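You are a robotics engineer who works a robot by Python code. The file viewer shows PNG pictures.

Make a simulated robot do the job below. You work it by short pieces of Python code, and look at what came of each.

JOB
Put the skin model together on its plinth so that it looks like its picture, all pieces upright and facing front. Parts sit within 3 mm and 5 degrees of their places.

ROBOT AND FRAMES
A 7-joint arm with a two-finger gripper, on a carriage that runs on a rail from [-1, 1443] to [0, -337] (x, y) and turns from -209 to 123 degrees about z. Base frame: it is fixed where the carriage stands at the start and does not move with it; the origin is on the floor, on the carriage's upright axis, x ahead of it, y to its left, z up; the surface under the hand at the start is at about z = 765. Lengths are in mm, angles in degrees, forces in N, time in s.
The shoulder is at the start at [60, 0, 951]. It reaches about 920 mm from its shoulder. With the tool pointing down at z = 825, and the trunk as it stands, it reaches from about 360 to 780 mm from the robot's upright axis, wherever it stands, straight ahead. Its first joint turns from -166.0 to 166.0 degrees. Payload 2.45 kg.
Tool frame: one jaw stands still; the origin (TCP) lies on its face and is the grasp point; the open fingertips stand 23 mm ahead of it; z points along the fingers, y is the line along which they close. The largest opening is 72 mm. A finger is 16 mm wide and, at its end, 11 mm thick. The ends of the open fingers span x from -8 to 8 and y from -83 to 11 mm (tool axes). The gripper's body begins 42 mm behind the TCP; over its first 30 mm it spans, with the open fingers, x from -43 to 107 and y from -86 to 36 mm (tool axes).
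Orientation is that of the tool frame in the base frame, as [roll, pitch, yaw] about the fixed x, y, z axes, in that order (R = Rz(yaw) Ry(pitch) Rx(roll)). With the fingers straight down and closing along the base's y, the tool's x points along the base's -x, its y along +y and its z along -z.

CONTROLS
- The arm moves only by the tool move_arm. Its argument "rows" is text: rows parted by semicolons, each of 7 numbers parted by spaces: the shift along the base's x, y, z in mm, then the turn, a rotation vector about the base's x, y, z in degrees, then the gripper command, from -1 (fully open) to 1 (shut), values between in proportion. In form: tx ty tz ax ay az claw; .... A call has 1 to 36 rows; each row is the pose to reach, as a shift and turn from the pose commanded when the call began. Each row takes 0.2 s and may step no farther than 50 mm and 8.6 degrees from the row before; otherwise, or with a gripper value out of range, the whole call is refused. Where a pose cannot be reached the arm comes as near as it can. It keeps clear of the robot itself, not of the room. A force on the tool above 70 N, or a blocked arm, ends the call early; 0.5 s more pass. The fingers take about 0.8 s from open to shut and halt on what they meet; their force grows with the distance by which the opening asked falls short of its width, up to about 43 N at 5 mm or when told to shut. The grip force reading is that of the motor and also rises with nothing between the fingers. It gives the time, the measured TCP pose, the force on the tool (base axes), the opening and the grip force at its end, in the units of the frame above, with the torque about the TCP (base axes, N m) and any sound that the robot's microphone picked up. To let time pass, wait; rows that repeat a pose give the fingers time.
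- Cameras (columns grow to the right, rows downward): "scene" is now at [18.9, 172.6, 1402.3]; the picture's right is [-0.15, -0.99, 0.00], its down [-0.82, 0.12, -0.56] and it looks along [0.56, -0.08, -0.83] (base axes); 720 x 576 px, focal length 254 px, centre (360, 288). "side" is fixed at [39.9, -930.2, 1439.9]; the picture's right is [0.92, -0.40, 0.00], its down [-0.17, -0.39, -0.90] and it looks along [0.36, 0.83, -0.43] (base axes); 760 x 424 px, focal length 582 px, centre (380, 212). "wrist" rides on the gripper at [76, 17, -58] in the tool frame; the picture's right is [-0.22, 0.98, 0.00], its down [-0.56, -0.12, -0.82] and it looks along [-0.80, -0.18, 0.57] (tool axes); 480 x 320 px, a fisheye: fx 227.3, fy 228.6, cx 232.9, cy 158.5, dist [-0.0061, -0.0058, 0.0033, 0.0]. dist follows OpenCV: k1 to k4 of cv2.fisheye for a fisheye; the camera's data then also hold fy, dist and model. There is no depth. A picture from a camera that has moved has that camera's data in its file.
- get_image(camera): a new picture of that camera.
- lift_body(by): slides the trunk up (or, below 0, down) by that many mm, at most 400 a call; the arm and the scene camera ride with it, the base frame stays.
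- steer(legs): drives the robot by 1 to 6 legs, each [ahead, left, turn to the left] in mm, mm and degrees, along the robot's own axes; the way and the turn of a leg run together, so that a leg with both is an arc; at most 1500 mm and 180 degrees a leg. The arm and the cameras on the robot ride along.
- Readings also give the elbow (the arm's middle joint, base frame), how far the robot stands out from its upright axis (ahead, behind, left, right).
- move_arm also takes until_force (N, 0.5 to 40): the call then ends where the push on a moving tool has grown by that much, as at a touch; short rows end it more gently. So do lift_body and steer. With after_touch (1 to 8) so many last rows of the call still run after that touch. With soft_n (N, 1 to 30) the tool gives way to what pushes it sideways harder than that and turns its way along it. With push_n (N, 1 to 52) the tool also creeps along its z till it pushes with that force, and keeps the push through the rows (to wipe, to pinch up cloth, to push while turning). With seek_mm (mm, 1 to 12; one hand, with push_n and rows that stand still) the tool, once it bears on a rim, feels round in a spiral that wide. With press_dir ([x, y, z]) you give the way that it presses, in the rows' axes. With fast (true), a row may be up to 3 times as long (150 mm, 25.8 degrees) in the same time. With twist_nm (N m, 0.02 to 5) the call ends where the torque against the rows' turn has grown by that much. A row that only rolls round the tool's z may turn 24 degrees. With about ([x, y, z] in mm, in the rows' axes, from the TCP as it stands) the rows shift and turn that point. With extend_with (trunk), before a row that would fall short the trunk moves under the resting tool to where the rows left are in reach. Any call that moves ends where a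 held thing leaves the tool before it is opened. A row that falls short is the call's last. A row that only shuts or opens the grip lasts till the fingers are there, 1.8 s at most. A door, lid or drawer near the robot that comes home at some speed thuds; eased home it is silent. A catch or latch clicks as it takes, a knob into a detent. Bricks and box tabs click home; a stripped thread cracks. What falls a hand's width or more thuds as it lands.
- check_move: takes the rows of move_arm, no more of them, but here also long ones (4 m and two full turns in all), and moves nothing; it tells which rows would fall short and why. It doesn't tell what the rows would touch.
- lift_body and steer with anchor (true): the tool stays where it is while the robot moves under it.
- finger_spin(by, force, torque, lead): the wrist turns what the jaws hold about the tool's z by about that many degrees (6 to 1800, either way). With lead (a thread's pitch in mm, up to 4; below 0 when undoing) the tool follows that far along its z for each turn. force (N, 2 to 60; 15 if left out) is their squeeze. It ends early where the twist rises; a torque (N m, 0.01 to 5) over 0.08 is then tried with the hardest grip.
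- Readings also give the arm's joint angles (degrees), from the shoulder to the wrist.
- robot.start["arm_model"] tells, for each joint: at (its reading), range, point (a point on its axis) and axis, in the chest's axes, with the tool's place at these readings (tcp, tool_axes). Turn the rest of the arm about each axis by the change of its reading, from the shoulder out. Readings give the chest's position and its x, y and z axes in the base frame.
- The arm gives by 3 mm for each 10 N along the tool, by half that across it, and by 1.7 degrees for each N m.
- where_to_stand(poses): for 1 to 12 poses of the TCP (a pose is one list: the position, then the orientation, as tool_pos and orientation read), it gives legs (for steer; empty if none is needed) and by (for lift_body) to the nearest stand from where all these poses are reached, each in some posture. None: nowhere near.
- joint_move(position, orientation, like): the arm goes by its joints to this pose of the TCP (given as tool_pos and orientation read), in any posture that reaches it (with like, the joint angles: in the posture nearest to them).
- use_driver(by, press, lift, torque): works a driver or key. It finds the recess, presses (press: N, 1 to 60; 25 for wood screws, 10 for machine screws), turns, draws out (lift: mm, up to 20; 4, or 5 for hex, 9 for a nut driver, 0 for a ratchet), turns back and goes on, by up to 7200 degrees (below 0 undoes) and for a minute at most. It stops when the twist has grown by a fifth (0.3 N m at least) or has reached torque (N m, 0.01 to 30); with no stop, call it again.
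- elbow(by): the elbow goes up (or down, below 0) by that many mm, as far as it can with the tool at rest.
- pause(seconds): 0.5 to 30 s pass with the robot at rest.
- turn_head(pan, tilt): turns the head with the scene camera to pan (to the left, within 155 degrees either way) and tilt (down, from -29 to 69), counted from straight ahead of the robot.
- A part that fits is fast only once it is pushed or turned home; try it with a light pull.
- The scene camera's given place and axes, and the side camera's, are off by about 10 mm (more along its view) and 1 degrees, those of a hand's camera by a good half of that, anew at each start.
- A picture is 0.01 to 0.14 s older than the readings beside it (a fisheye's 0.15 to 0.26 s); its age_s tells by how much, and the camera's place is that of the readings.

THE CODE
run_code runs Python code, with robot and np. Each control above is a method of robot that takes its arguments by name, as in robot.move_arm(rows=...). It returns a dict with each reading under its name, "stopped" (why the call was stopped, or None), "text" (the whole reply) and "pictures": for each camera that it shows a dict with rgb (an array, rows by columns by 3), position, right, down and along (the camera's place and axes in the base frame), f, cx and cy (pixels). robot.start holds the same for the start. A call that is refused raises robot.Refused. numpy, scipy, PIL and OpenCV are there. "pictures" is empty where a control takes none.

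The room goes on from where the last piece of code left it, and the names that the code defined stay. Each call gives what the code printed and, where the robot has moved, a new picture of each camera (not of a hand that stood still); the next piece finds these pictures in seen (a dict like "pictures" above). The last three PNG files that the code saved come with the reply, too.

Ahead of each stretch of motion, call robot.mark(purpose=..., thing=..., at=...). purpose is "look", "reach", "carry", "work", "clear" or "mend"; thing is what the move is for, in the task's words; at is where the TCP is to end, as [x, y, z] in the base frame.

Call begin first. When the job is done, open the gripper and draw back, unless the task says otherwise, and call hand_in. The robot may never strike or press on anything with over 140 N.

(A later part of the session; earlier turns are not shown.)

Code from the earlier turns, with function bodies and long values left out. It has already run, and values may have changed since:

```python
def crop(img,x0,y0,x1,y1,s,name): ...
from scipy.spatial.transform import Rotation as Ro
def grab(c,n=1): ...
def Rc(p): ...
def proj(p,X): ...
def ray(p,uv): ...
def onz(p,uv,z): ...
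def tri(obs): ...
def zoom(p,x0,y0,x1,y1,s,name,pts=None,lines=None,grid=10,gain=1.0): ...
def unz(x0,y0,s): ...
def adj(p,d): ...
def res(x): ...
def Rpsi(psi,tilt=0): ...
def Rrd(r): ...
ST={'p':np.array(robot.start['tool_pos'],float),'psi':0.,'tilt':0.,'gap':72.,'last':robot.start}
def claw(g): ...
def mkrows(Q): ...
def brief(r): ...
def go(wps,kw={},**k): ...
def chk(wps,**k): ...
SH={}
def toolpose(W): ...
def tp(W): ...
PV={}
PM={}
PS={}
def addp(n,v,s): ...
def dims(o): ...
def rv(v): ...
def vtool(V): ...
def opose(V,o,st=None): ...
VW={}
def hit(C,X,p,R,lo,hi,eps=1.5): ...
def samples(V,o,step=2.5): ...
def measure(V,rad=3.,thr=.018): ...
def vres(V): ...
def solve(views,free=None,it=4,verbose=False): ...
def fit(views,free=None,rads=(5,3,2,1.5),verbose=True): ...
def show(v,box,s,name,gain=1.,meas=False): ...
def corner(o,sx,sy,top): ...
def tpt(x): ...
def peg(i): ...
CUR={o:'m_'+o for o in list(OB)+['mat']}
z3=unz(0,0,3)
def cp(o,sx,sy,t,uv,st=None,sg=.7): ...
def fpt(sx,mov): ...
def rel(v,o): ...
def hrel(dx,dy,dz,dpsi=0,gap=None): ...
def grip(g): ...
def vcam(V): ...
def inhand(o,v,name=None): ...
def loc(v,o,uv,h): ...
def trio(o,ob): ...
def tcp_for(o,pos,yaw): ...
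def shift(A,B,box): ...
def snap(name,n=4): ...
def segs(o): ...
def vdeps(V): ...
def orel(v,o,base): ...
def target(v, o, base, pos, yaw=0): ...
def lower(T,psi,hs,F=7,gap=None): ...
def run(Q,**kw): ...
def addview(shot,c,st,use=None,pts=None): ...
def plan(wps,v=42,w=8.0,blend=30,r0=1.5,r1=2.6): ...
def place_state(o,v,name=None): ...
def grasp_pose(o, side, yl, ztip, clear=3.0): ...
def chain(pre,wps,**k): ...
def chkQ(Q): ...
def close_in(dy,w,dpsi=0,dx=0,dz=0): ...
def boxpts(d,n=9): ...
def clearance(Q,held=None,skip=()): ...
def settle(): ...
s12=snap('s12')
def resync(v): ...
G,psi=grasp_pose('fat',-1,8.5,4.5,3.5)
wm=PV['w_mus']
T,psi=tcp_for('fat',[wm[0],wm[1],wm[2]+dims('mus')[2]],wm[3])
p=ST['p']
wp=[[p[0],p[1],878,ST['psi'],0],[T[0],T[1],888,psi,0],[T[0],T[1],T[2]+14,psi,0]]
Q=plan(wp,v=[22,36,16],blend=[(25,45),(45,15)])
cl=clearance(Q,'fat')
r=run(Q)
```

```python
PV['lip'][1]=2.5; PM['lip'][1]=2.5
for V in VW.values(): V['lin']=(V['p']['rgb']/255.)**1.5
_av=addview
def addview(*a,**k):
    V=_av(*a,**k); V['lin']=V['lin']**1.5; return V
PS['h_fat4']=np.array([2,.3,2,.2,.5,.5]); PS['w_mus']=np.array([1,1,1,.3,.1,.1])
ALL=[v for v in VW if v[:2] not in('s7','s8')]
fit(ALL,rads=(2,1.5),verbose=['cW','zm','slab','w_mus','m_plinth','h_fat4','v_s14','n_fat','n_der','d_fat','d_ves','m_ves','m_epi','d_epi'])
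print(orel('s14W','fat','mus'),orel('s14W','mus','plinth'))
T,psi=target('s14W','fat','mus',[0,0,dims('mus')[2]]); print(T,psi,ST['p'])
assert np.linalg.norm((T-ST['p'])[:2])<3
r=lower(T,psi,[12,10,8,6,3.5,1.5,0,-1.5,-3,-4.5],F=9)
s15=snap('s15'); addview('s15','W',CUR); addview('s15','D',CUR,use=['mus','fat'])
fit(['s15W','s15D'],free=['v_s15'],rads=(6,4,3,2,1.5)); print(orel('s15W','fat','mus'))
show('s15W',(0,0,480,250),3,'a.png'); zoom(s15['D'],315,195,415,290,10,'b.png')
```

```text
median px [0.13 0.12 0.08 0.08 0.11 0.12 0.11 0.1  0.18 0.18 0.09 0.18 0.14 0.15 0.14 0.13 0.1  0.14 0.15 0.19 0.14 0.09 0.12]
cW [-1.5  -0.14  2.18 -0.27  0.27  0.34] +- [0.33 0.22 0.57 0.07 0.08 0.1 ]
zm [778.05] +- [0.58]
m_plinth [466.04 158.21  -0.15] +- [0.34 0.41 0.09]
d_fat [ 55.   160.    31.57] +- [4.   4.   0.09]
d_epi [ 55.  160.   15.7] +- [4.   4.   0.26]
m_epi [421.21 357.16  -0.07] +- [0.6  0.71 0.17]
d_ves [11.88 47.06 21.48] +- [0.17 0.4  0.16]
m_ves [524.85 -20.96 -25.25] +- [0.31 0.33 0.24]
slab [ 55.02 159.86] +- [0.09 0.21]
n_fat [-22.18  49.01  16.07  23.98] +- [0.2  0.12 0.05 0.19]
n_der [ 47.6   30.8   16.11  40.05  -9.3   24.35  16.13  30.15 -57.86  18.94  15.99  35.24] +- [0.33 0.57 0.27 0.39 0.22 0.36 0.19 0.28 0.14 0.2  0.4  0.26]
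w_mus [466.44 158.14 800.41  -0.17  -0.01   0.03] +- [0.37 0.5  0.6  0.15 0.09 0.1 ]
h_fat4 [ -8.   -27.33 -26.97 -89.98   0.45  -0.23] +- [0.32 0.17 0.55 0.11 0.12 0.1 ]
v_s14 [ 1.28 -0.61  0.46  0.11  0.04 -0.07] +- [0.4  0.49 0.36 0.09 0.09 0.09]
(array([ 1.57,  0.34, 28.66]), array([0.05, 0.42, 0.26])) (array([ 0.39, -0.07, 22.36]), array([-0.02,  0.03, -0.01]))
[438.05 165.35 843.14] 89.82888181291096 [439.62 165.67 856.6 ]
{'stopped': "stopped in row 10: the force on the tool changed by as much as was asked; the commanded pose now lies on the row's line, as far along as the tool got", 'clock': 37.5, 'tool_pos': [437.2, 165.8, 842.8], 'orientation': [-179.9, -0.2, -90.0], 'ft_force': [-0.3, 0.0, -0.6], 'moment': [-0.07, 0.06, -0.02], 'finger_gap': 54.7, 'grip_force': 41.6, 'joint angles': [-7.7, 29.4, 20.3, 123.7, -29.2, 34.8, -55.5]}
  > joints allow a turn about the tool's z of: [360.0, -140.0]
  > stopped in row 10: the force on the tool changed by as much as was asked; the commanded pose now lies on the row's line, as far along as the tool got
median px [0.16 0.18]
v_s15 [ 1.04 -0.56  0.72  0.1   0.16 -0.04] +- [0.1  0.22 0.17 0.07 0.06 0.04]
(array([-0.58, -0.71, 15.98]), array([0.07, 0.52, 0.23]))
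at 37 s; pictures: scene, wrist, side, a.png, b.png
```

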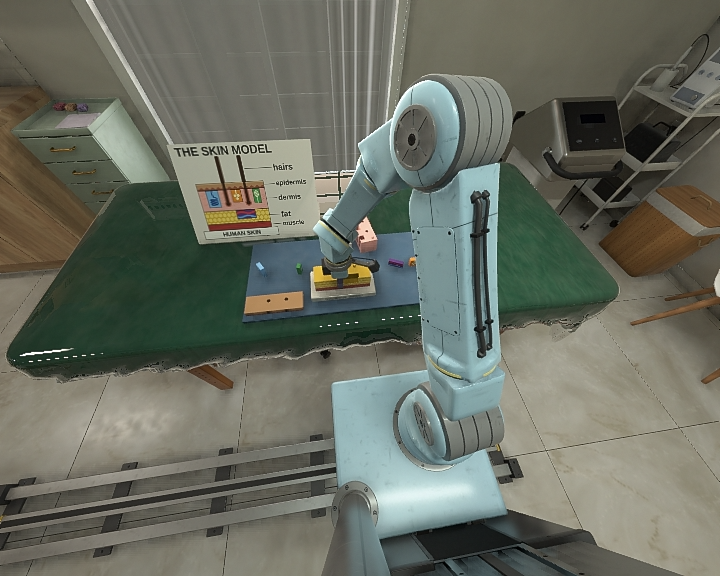

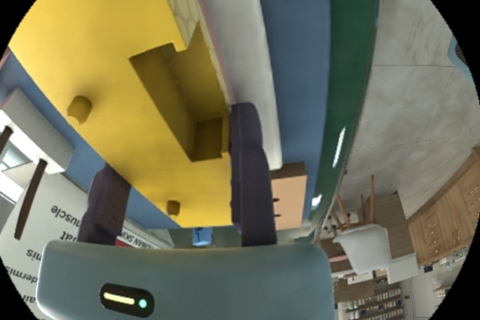

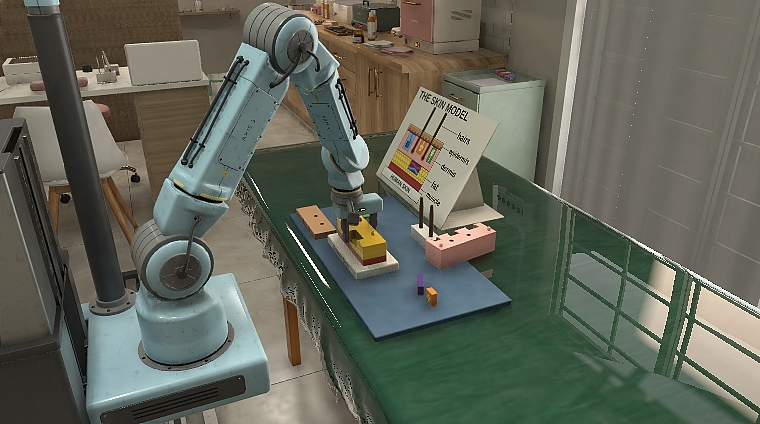

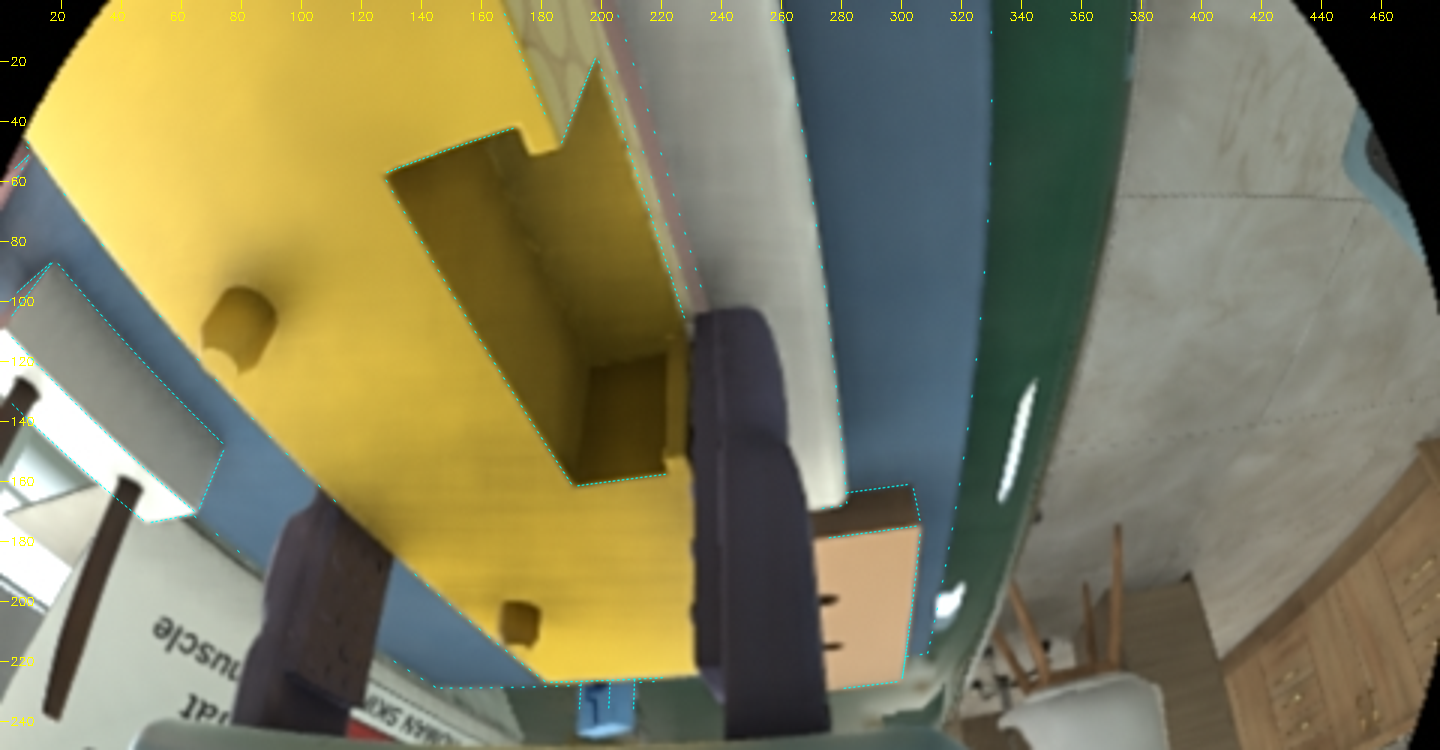

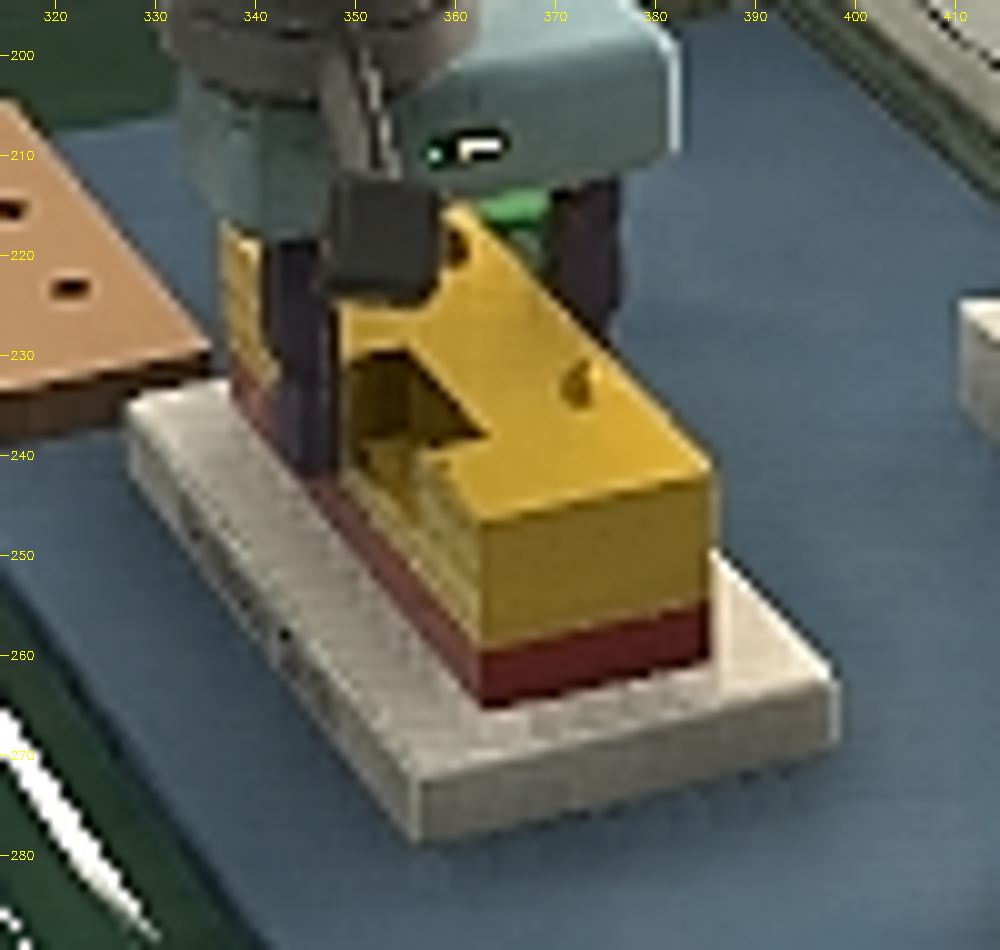

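```python
place_state('fat','s15W'); PV['w_fat'][:2]+=[.2,.2]; resync('s15W')
def release(w,thing,g=None,back=2.5):
    g=g or w+11; p=ST['p']
    pre=[hrel(0,0,0,0,max(w-3,1)),hrel(0,0,0,0,w+6),hrel(0,0.3,0,0,g),hrel(0,back,1.5,0,g)]
    robot.mark(purpose='clear',thing=thing,at=[float(v) for v in pre[-1][:3]])
    return run(pre)
G,psi=grasp_pose('ves',-1,0,dims('ves')[2]-7,4.5); print(G,psi)
release(55,'fat layer')
p=ST['p'].copy()
Q=plan([[p[0],p[1],897,ST['psi'],66],[G[0],G[1],897,psi,24],[*G,psi,24]],v=[28,42,22],blend=[(14,35),(45,40)])
cl=clearance(Q); chkQ(Q); print(Q)
```

```text
[515.4  -16.51 815.54] 64.7481606173339
{'stopped': None, 'clock': 38.9, 'tool_pos': [434.9, 165.6, 843.1], 'orientation': [-179.9, -0.2, -90.1], 'ft_force': [0.4, 0.6, -0.7], 'moment': [-0.03, 0.02, 0.01], 'finger_gap': 66.0, 'grip_force': 0.1, 'joint angles': [-7.8, 29.1, 20.4, 124.0, -29.1, 34.9, -55.4]}
  > joints allow a turn about the tool's z of: [360.0, -140.0]
{'plinth': (23.7, 'mov', 0.0), 'mus': (6.9, 'fix', 0.0), 'fat': (2.5, 'fix', 1.5), 'ves': (4.5, 'fix', 10.5), 'ora': (30.9, 'mov', 12.0)}
12 rows every row is in reach
[[436.09 165.5  854.02  89.89  66.     0.  ]
 [436.09 165.5  879.11  89.89  66.     0.  ]
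 [445.21 144.56 896.48  86.99  61.17   0.  ]
 [461.5  107.17 897.    81.83  52.54   0.  ]
 [477.9   69.54 897.    76.63  43.86   0.  ]
 [494.3   31.91 897.    71.44  35.17   0.  ]
 [508.86  -1.5  890.69  66.82  27.46   0.  ]
 [514.96 -15.49 868.36  64.89  24.24   0.  ]
 [515.4  -16.51 846.5   64.75  24.     0.  ]
 [515.4  -16.51 827.14  64.75  24.     0.  ]
 [515.4  -16.51 817.59  64.75  24.     0.  ]
 [515.4  -16.51 815.54  64.75  24.     0.  ]]
at 39 s; pictures: scene, wrist, side
```

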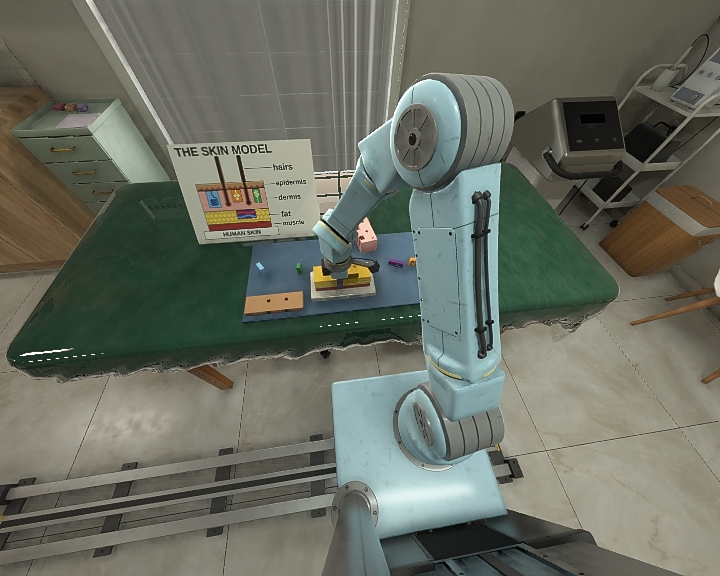

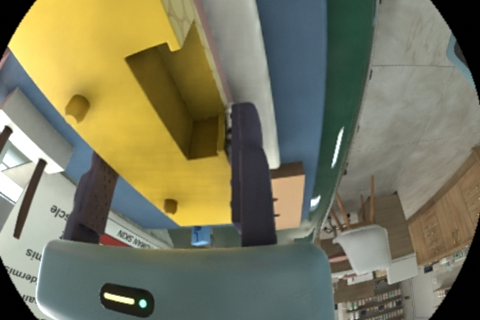

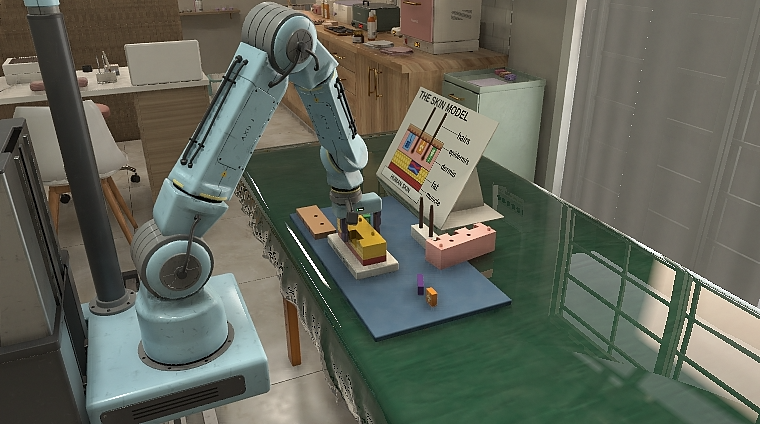

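```python
robot.mark(purpose='reach',thing='blood vessel insert',at=[float(v) for v in G])
r=run(Q); assert not r['stopped']; settle()
s16=snap('s16'); addview('s16','W',CUR); addview('s16','D',CUR,use=['mus','fat','plinth']); addview('s16','S',CUR,use=['mus','fat','plinth'])
fit(['s16W'],free=['v_s16'],rads=(6,4,3,2,1.5),verbose=False)
ALL=[v for v in VW if v[:2] not in('s7','s8')]
fit(ALL,rads=(2,1.5),verbose=['cW','zm','w_mus','w_fat','v_s16','n_fat','d_fat','d_ves','m_ves'])
print(rel('s16W','ves'))
show('s16W',(0,0,480,250),3,'a.png'); zoom(s16['W'],150,20,290,180,6,'b.png',gain=1.5)
```

```text
{'stopped': None, 'clock': 41.6, 'tool_pos': [514.8, -15.7, 813.3], 'orientation': [179.9, 0.1, -115.3], 'ft_force': [-0.3, 0.0, -0.2], 'moment': [-0.02, -0.01, -0.01], 'finger_gap': 24.1, 'grip_force': 0.1, 'joint angles': [11.6, 35.7, 12.7, 116.0, -23.6, 34.5, -61.9]}
  > joints allow a turn about the tool's z of: [360.0, -140.0]
median px [0.12 0.13 0.09 0.09 0.11 0.13 0.1  0.11 0.18 0.17 0.1  0.19 0.17 0.16 0.15 0.13 0.12 0.13 0.15 0.23 0.13 0.09 0.12 0.14 0.12 0.16 0.15 0.17]
cW [-1.47 -0.28  2.08 -0.29  0.24  0.35] +- [0.31 0.21 0.54 0.07 0.08 0.1 ]
zm [778.08] +- [0.55]
d_fat [ 55.   160.    31.58] +- [4.   4.   0.09]
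d_ves [11.53 47.11 21.4 ] +- [0.11 0.3  0.14]
m_ves [524.79 -20.84 -25.  ] +- [0.28 0.3  0.2 ]
n_fat [-22.15  49.06  16.16  23.45] +- [0.18 0.11 0.05 0.18]
w_mus [466.18 158.26 800.24  -0.34   0.01   0.03] +- [0.33 0.44 0.56 0.13 0.08 0.09]
w_fat [465.35 158.09 816.32  -0.06   0.03   0.01] +- [0.36 0.48 0.56 0.16 0.07 0.09]
v_s16 [ 0.29  0.58  0.75 -0.06  0.17 -0.1 ] +- [0.3  0.33 0.29 0.08 0.09 0.07]
(array([ -0.99, -11.24, -36.82]), array([-89.58,  -0.06,  -0.21]))
at 42 s; pictures: scene, wrist, side, a.png, b.png
```

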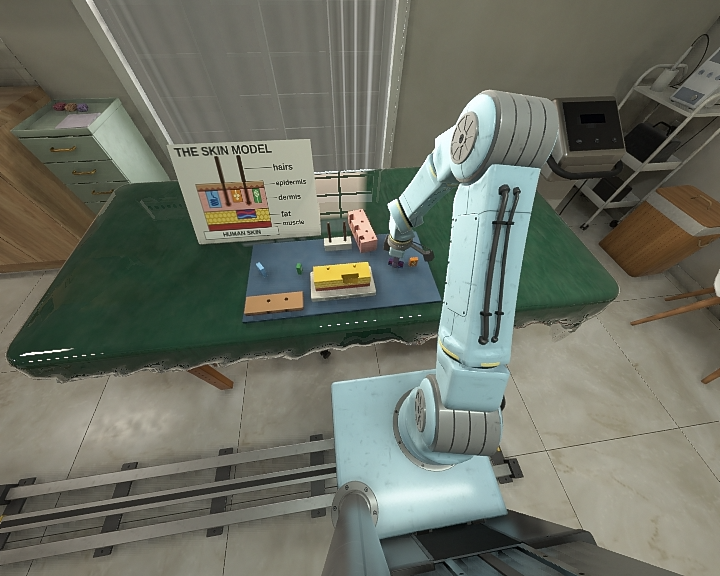

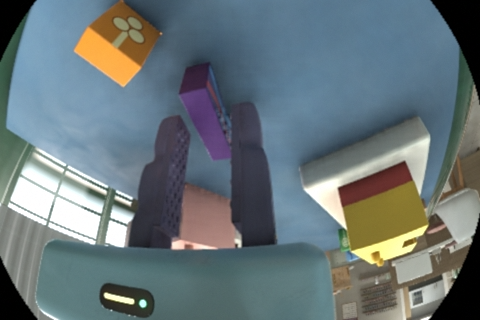

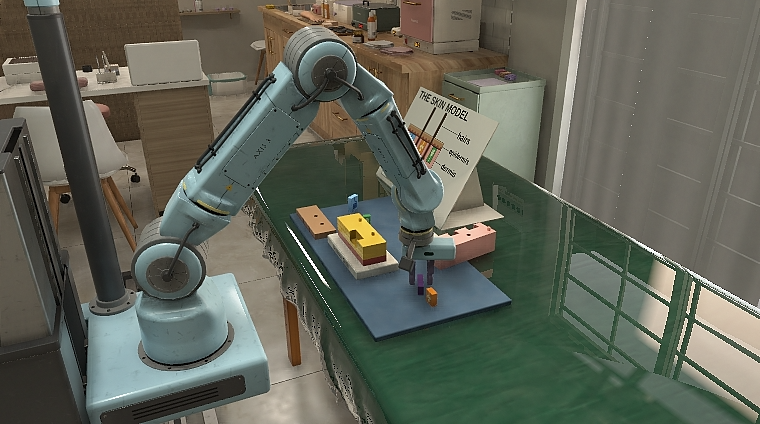

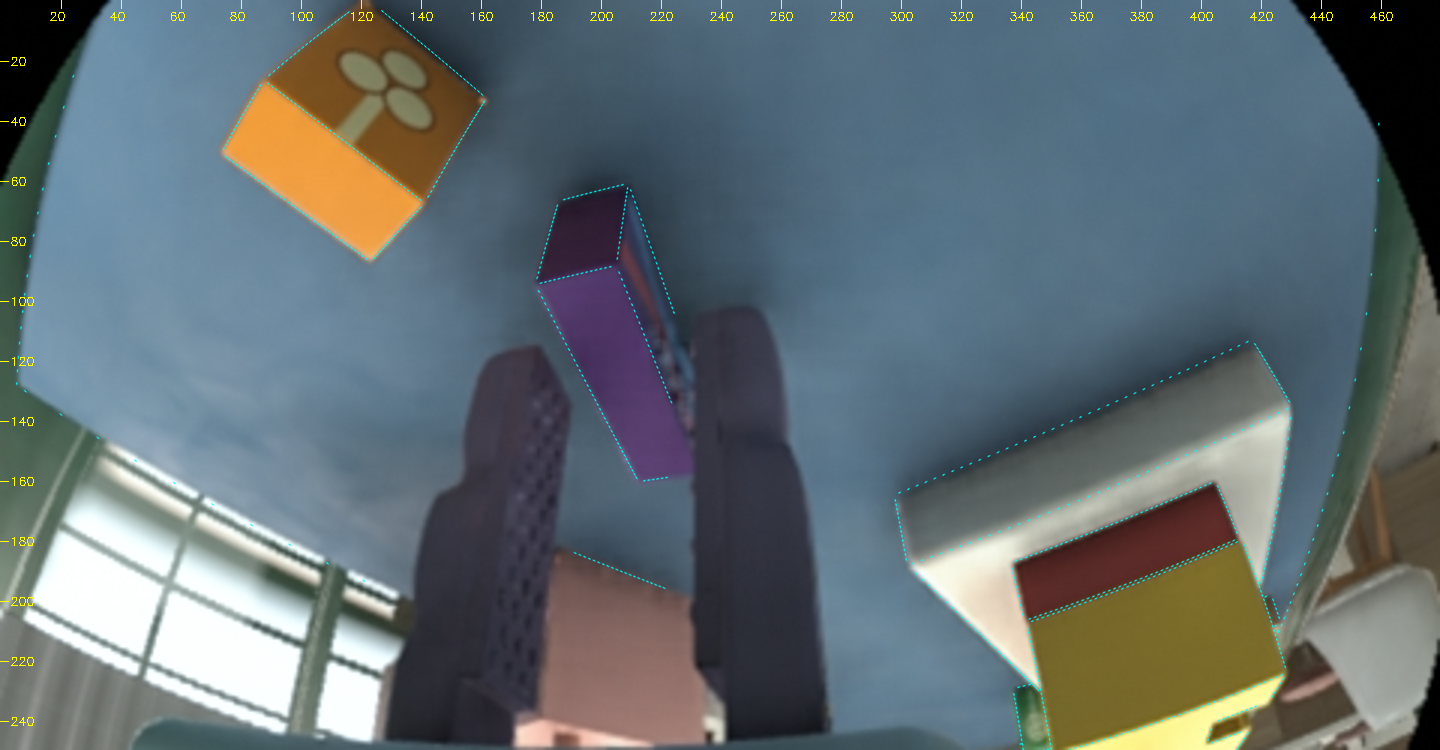

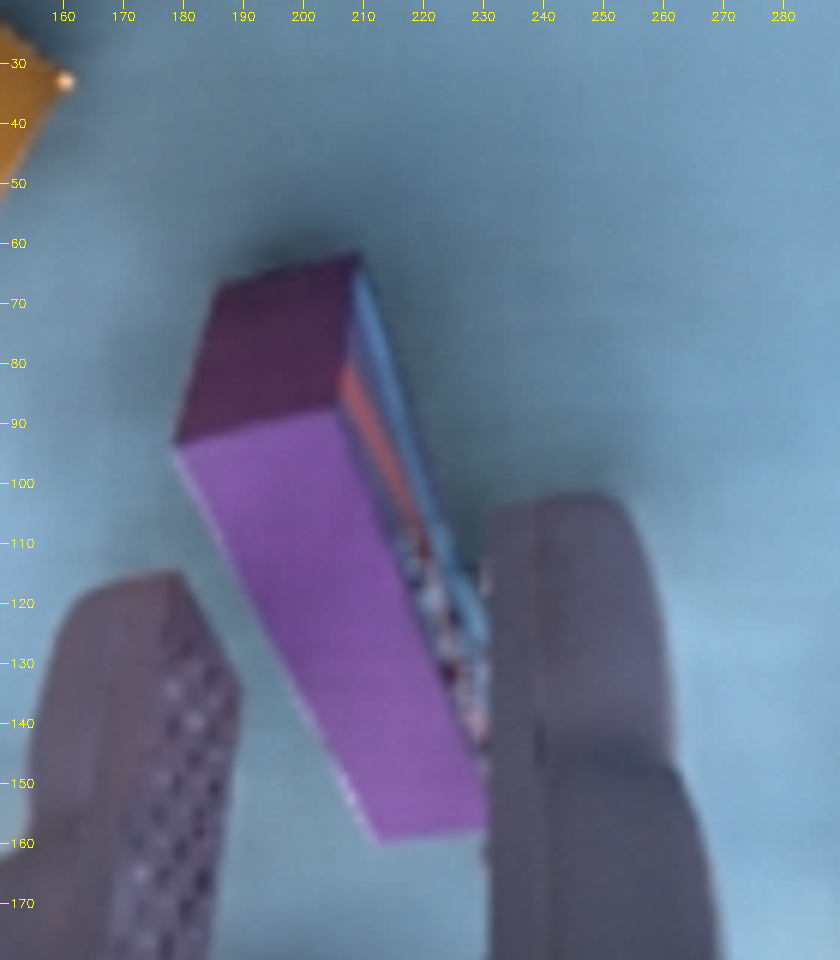

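```python
resync('s16W')
r=close_in(-5.2,12,.4,dx=-1); assert 8<r['finger_gap']<14
s17=snap('s17'); addp('h_ves',[0,-5.6,-36.8,-90,0,0],[2,1,2,1,2,1]); CUR['ves']='h_ves'
addview('s17','W',CUR); fit(['s17W'],free=['v_s17','h_ves'],rads=(6,4,3,2,1.5)); show('s17W',(150,20,290,180),6,'b.png',gain=1.5)
def pocket(o,i):
    n=PV['n_'+o].reshape(-1,4)[i]; d=dims(o); return np.array([-d[0]/2+(PV['lip'][1]+16.0)/2,n[0],d[2]])
def world(o,x): p,R=opose(None,o,CUR[o]); return p+R@np.array(x,float)
T,psi=tcp_for('ves',world('fat',pocket('fat',0)),PV['w_fat'][3]); print(T,psi)
p=ST['p']
Q=plan([[p[0],p[1],T[2]+25,ST['psi'],0],[T[0],T[1],T[2]+25,psi,0],[T[0],T[1],T[2]+5,psi,0]],v=[24,36,12],blend=[(40,40),(30,10)])
cl=clearance(Q,'ves'); assert min(v[0] for v in cl.values())>4
robot.mark(purpose='carry',thing='blood vessel insert',at=[float(T[0]),float(T[1]),float(T[2]-13)])
r=run(Q); assert not r['stopped']; settle()
s18=snap('s18'); addview('s18','W',CUR); addview('s18','D',CUR,use=['ves','fat'])
fit(['s18W'],free=['v_s18'],rads=(6,4,3,2,1.5),verbose=False)
fit(['s17W','s18W'],free=['v_s18','v_s17','h_ves'],rads=(2,1.5)); print(orel('s18W','ves','fat'),pocket('fat',0))
show('s18W',(0,0,480,250),3,'a.png'); zoom(s18['W'],160,30,280,170,7,'c.png',gain=1.5)
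```

```text
{'stopped': None, 'clock': 43.3, 'tool_pos': [518.3, -19.3, 813.9], 'orientation': [-180.0, 0.1, -114.8], 'ft_force': [0.1, -0.3, -0.6], 'moment': [-0.01, -0.01, -0.02], 'finger_gap': 11.2, 'grip_force': 42.0, 'joint angles': [12.1, 36.1, 12.9, 115.1, -23.9, 35.2, -62.9]}
  > joints allow a turn about the tool's z of: [360.0, -140.0]
median px [0.15]
h_ves [  0.55  -6.13 -37.73 -89.71  -0.92  -0.32] +- [0.53 0.3  0.93 0.42 0.62 0.61]
v_s17 [ 1.1   0.65  0.91 -0.09  0.09 -0.14] +- [0.07 0.04 0.08 0.04 0.05 0.03]
[440.95 135.43 885.62] 89.64524261784192
{'ora': (20.6, 'held', 2.0), 'fat': (5.0, 'held', 12.0), 'mus': (37.4, 'held', 12.0)}
{'stopped': None, 'clock': 46.1, 'tool_pos': [438.7, 134.0, 890.5], 'orientation': [-179.8, 0.3, -90.5], 'ft_force': [1.0, -0.1, -0.5], 'moment': [0.0, 0.05, 0.02], 'finger_gap': 11.2, 'grip_force': 43.4, 'joint angles': [0.4, 23.0, 24.3, 123.4, -26.4, 42.1, -65.6]}
  > joints allow a turn about the tool's z of: [360.0, -130.0]
median px [0.16 0.14]
h_ves [ -0.56  -5.37 -35.45 -89.71  -1.4   -1.05] +- [0.34 0.18 0.64 0.29 0.37 0.51]
v_s17 [ 1.1   0.65  0.91 -0.09  0.09 -0.14] +- [0.07 0.04 0.08 0.04 0.05 0.03]
v_s18 [ 0.8   0.22  0.77 -0.12  0.11 -0.12] +- [0.08 0.08 0.13 0.05 0.04 0.03]
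(array([-19.94, -24.1 ,  39.49]), array([-0.28, -1.45,  1.17])) [-18.24 -22.15  31.58]
at 47 s; pictures: scene, wrist, side, b.png, a.png, c.png
```

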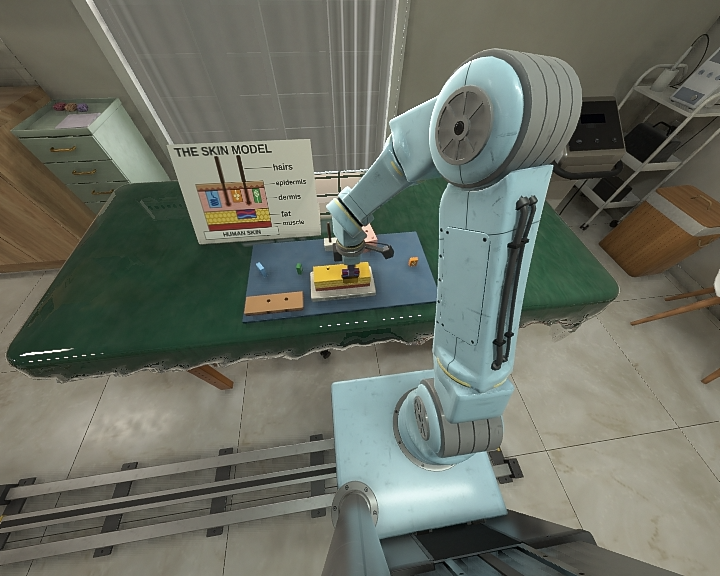

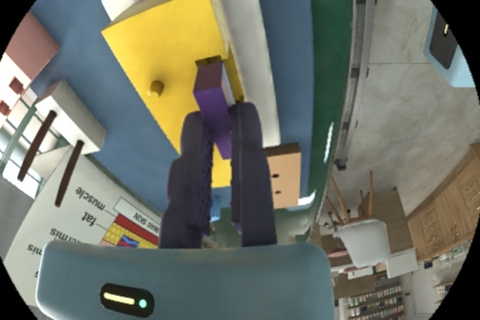

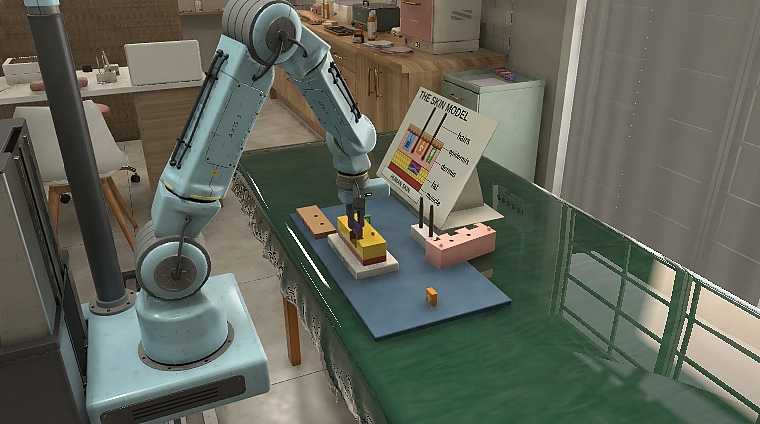

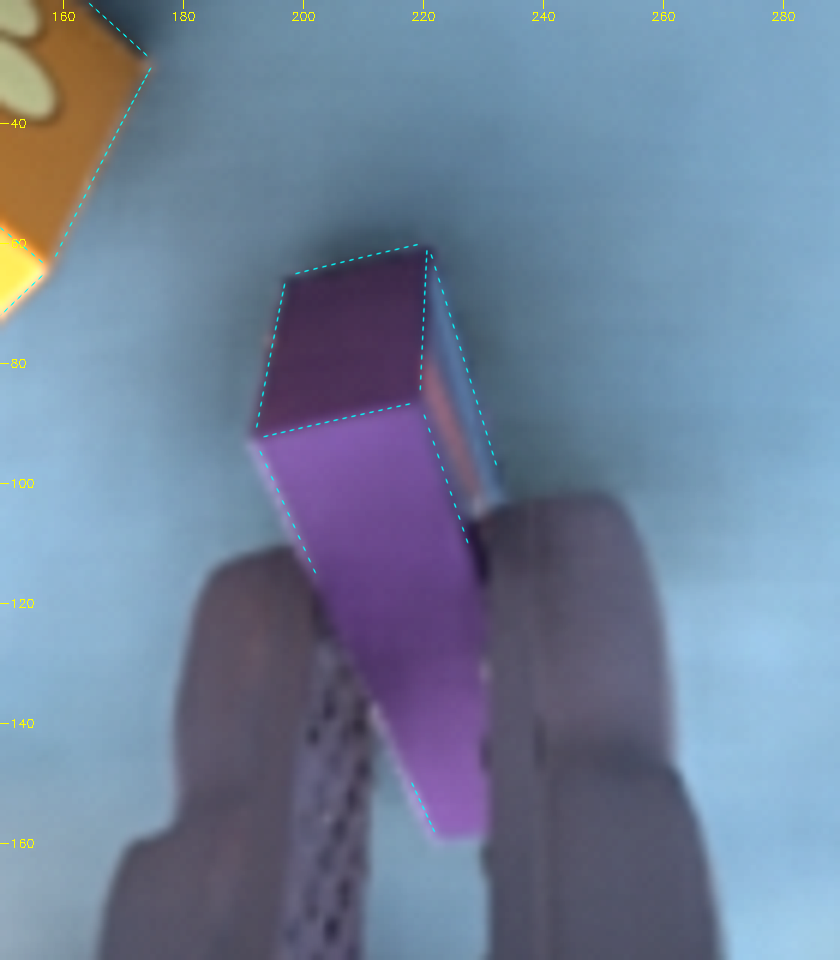

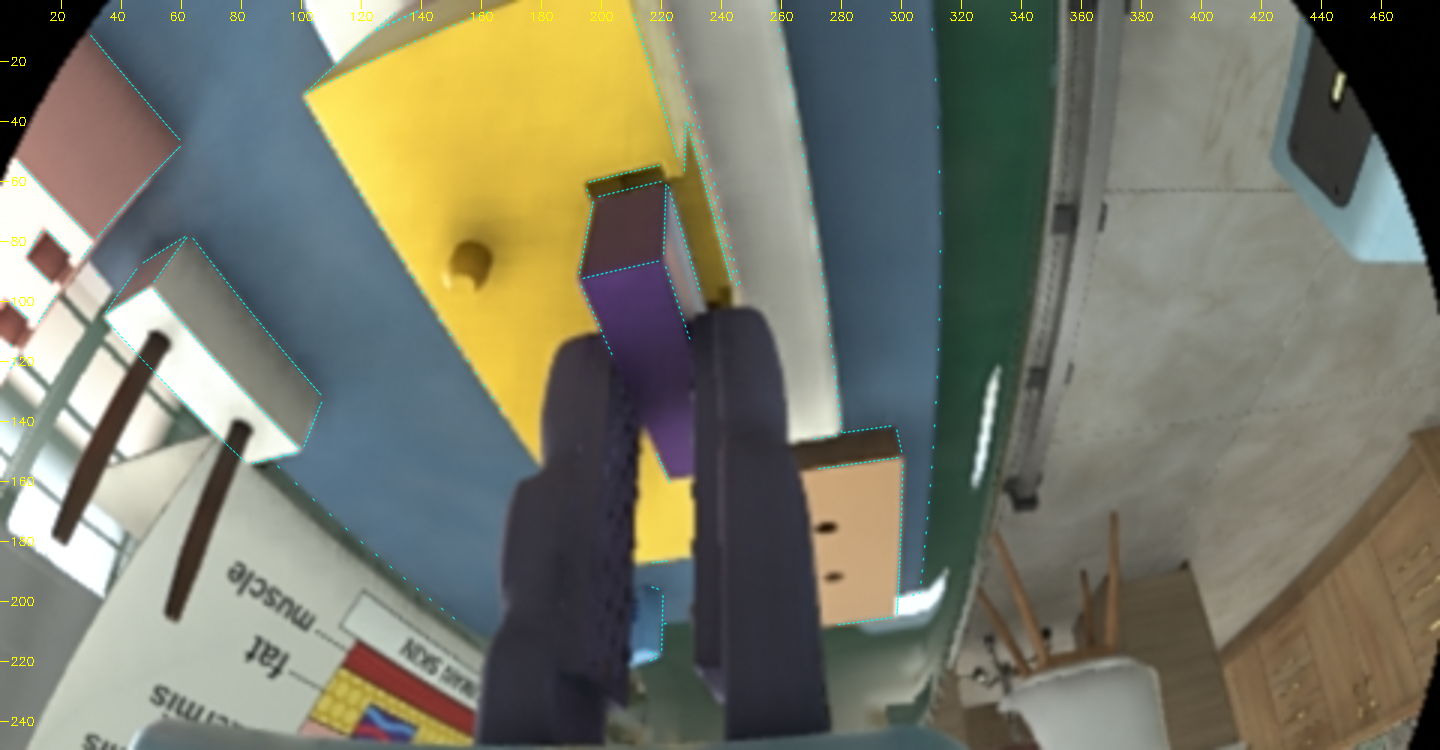

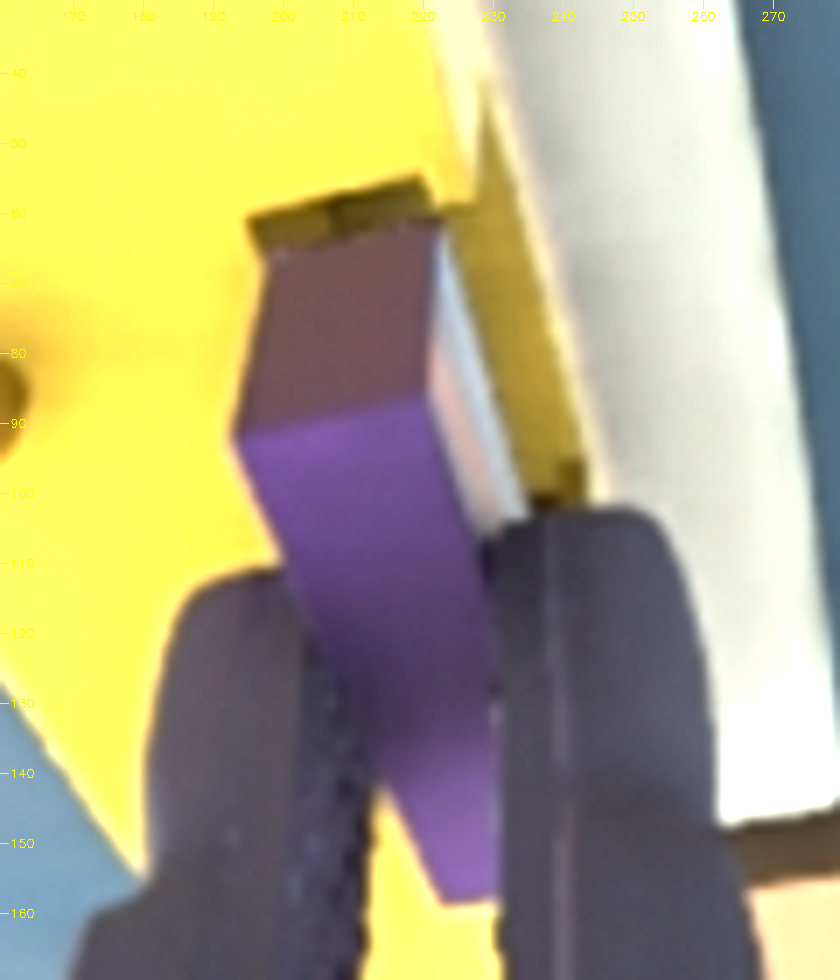

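```python
zh=PV['zm'][0]-vtool(VW['s17W'])[0][2]; print(zh)
addp('h_ves2',[0,-5.6,zh,-90,0,-.2],[2,.4,.15,.3,1.,.3]); CUR['ves']='h_ves2'
addview('s18','W',CUR); addview('s18','D',CUR,use=['ves','fat']); addview('s18','S',CUR,use=['ves','fat'])
ALL=[v for v in VW if v[:2] not in('s7','s8') and v[:3]!='s17']
fit(ALL,rads=(2,1.5),verbose=['cW','zm','w_mus','w_fat','v_s18','n_fat','d_fat','d_ves','h_ves2','d_ora'])
print(orel('s18W','ves','fat'),pocket('fat',0))
z7=unz(160,30,7); H=dims('fat')[2]
for q in[(244,217),(423,174),(432,204),(475,200)]: print(loc('s18W','fat',z7(*q),H))
zb_=orel('s18W','ves','fat')[0][2]
for q in[(266,258),(443,218)]: print(loc('s18W','fat',z7(*q),zb_))
show('s18W',(160,30,280,170),7,'c.png',gain=1.5)
def outline(v,o,box,s,name,gain=1):
    V=VW[v]; cam=vcam(V); L=[]
    for oo in o:
        p,R=opose(V,oo)
        for A,B,n1,n2 in segs(oo):
            vv=R.T@(cam['position']-p)-(A+B)/2
            if max(vv@n1,vv@n2)>0: L.append(proj(cam,np.linspace(A,B,6)@R.T+p))
    zoom(V['p'],*box,s,name,lines=L,gain=gain)
outline('s18S',['ves','fat'],(330,252,375,290),20,'a.png',1.5); outline('s18D',['ves','fat'],(335,215,390,260),18,'b.png',1.5)
```

```text
-37.1641943228077
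median px [0.12 0.13 0.09 0.09 0.12 0.13 0.11 0.1  0.19 0.18 0.1  0.2  0.18 0.17 0.15 0.13 0.12 0.14 0.16 0.22 0.12 0.09 0.11 0.13 0.12 0.18 0.15 0.17 0.12 0.11 0.12]
cW [-1.4  -0.28  2.25 -0.31  0.24  0.33] +- [0.3  0.2  0.45 0.07 0.08 0.09]
zm [777.81] +- [0.47]
d_fat [ 55.   160.    31.61] +- [4.   4.   0.08]
d_ves [11.72 47.04 21.35] +- [0.09 0.3  0.14]
d_ora [11.83 23.87 29.39] +- [0.08 0.1  0.12]
n_fat [-22.26  49.08  16.19  23.  ] +- [0.13 0.11 0.05 0.18]
w_mus [466.04 158.23 799.97  -0.28   0.01   0.03] +- [0.32 0.43 0.49 0.12 0.08 0.09]
w_fat [465.35 157.71 815.96   0.02  -0.     0.06] +- [0.33 0.34 0.49 0.13 0.06 0.09]
v_s18 [ 0.89 -0.18  0.68 -0.04  0.08 -0.04] +- [0.33 0.39 0.31 0.08 0.08 0.07]
h_ves2 [ -0.02  -5.62 -37.14 -90.09  -0.77  -0.28] +- [0.41 0.2  0.15 0.21 0.37 0.27]
(array([-19.65, -23.5 ,  38.04]), array([-0.68, -0.89,  0.51])) [-18.23 -22.26  31.61]
[-11.42 -46.71  31.61]
[-24.54 -46.71  31.61]
[-24.49 -44.19  31.61]
[-27.48 -43.77  31.61]
[-13.81 -46.55  38.04]
[-26.11 -46.47  38.04]
at 47 s; pictures: c.png, a.png, b.png
```

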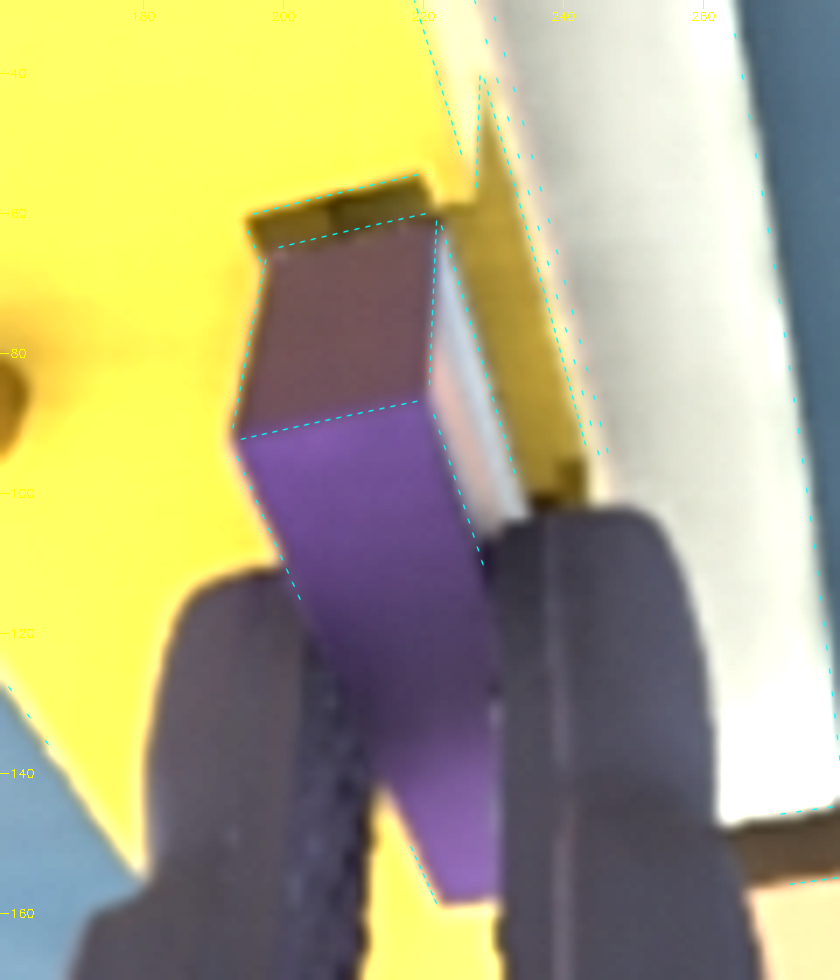

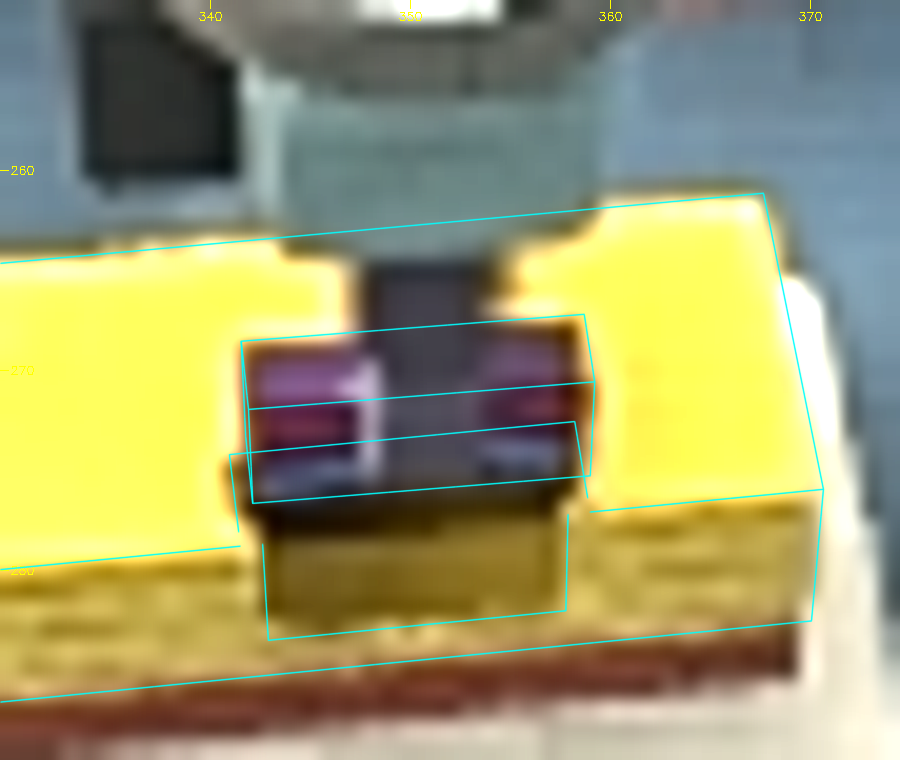

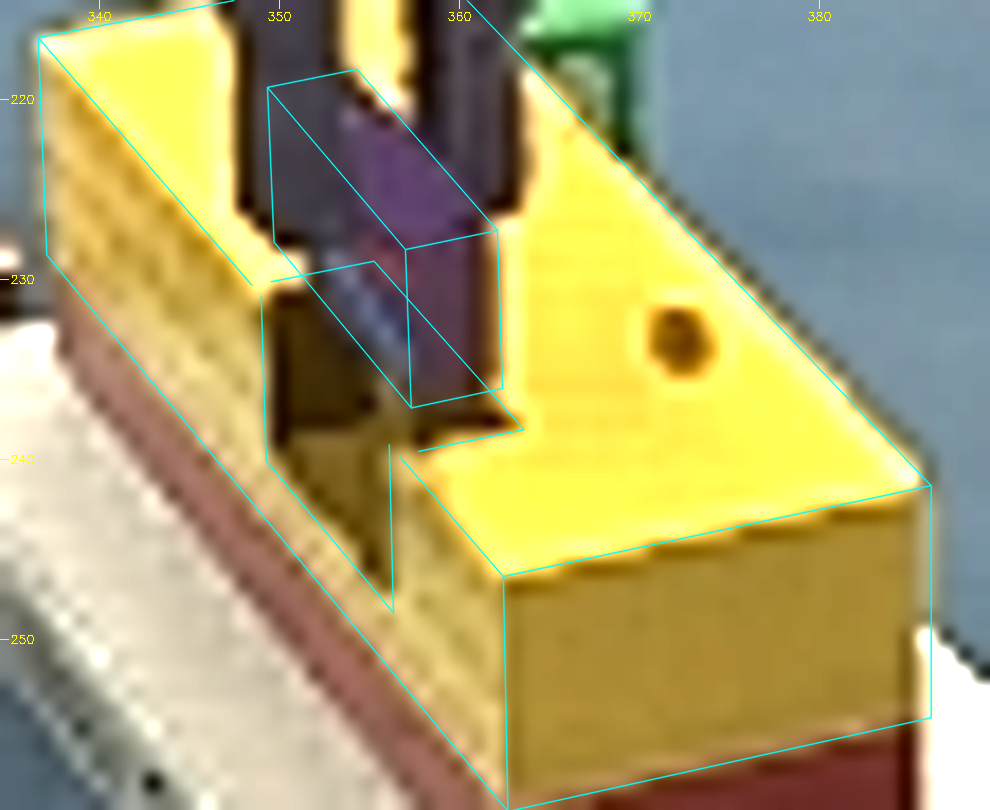

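```python
T,psi=target('s18W','ves','fat',[-18.1,-22.3,dims('fat')[2]],-.1); print(T,psi,ST['p'])
r=lower(T,psi,[5,3.5,2,.5,-1,-3,-6,-9,-11.5,-12.8],F=4)
if not r['stopped']: settle()
s19=snap('s19'); addview('s19','W',CUR)
fit(['s19W'],free=['v_s19'],rads=(6,4,3,2,1.5)); print(orel('s19W','ves','fat'))
show('s19W',(160,30,280,170),7,'c.png',gain=1.3)
```

```text
[442.5  136.58 884.19] 90.2271817337304 [440.95 135.43 890.62]
{'stopped': None, 'clock': 48.9, 'tool_pos': [441.2, 135.2, 870.8], 'orientation': [-179.8, 0.4, -89.5], 'ft_force': [-0.2, -0.2, 0.3], 'moment': [0.0, 0.04, 0.01], 'finger_gap': 11.2, 'grip_force': 42.8, 'joint angles': [-0.8, 25.5, 23.3, 124.0, -27.5, 38.8, -63.8]}
  > joints allow a turn about the tool's z of: [360.0, -140.0]
median px [0.15]
v_s19 [ 0.28 -0.12  0.95 -0.07  0.16 -0.05] +- [0.06 0.05 0.1  0.04 0.04 0.03]
(array([-17.81, -21.87,  18.96]), array([ 0.32, -0.82,  0.52]))
at 49 s; pictures: scene, wrist, side, c.png
```

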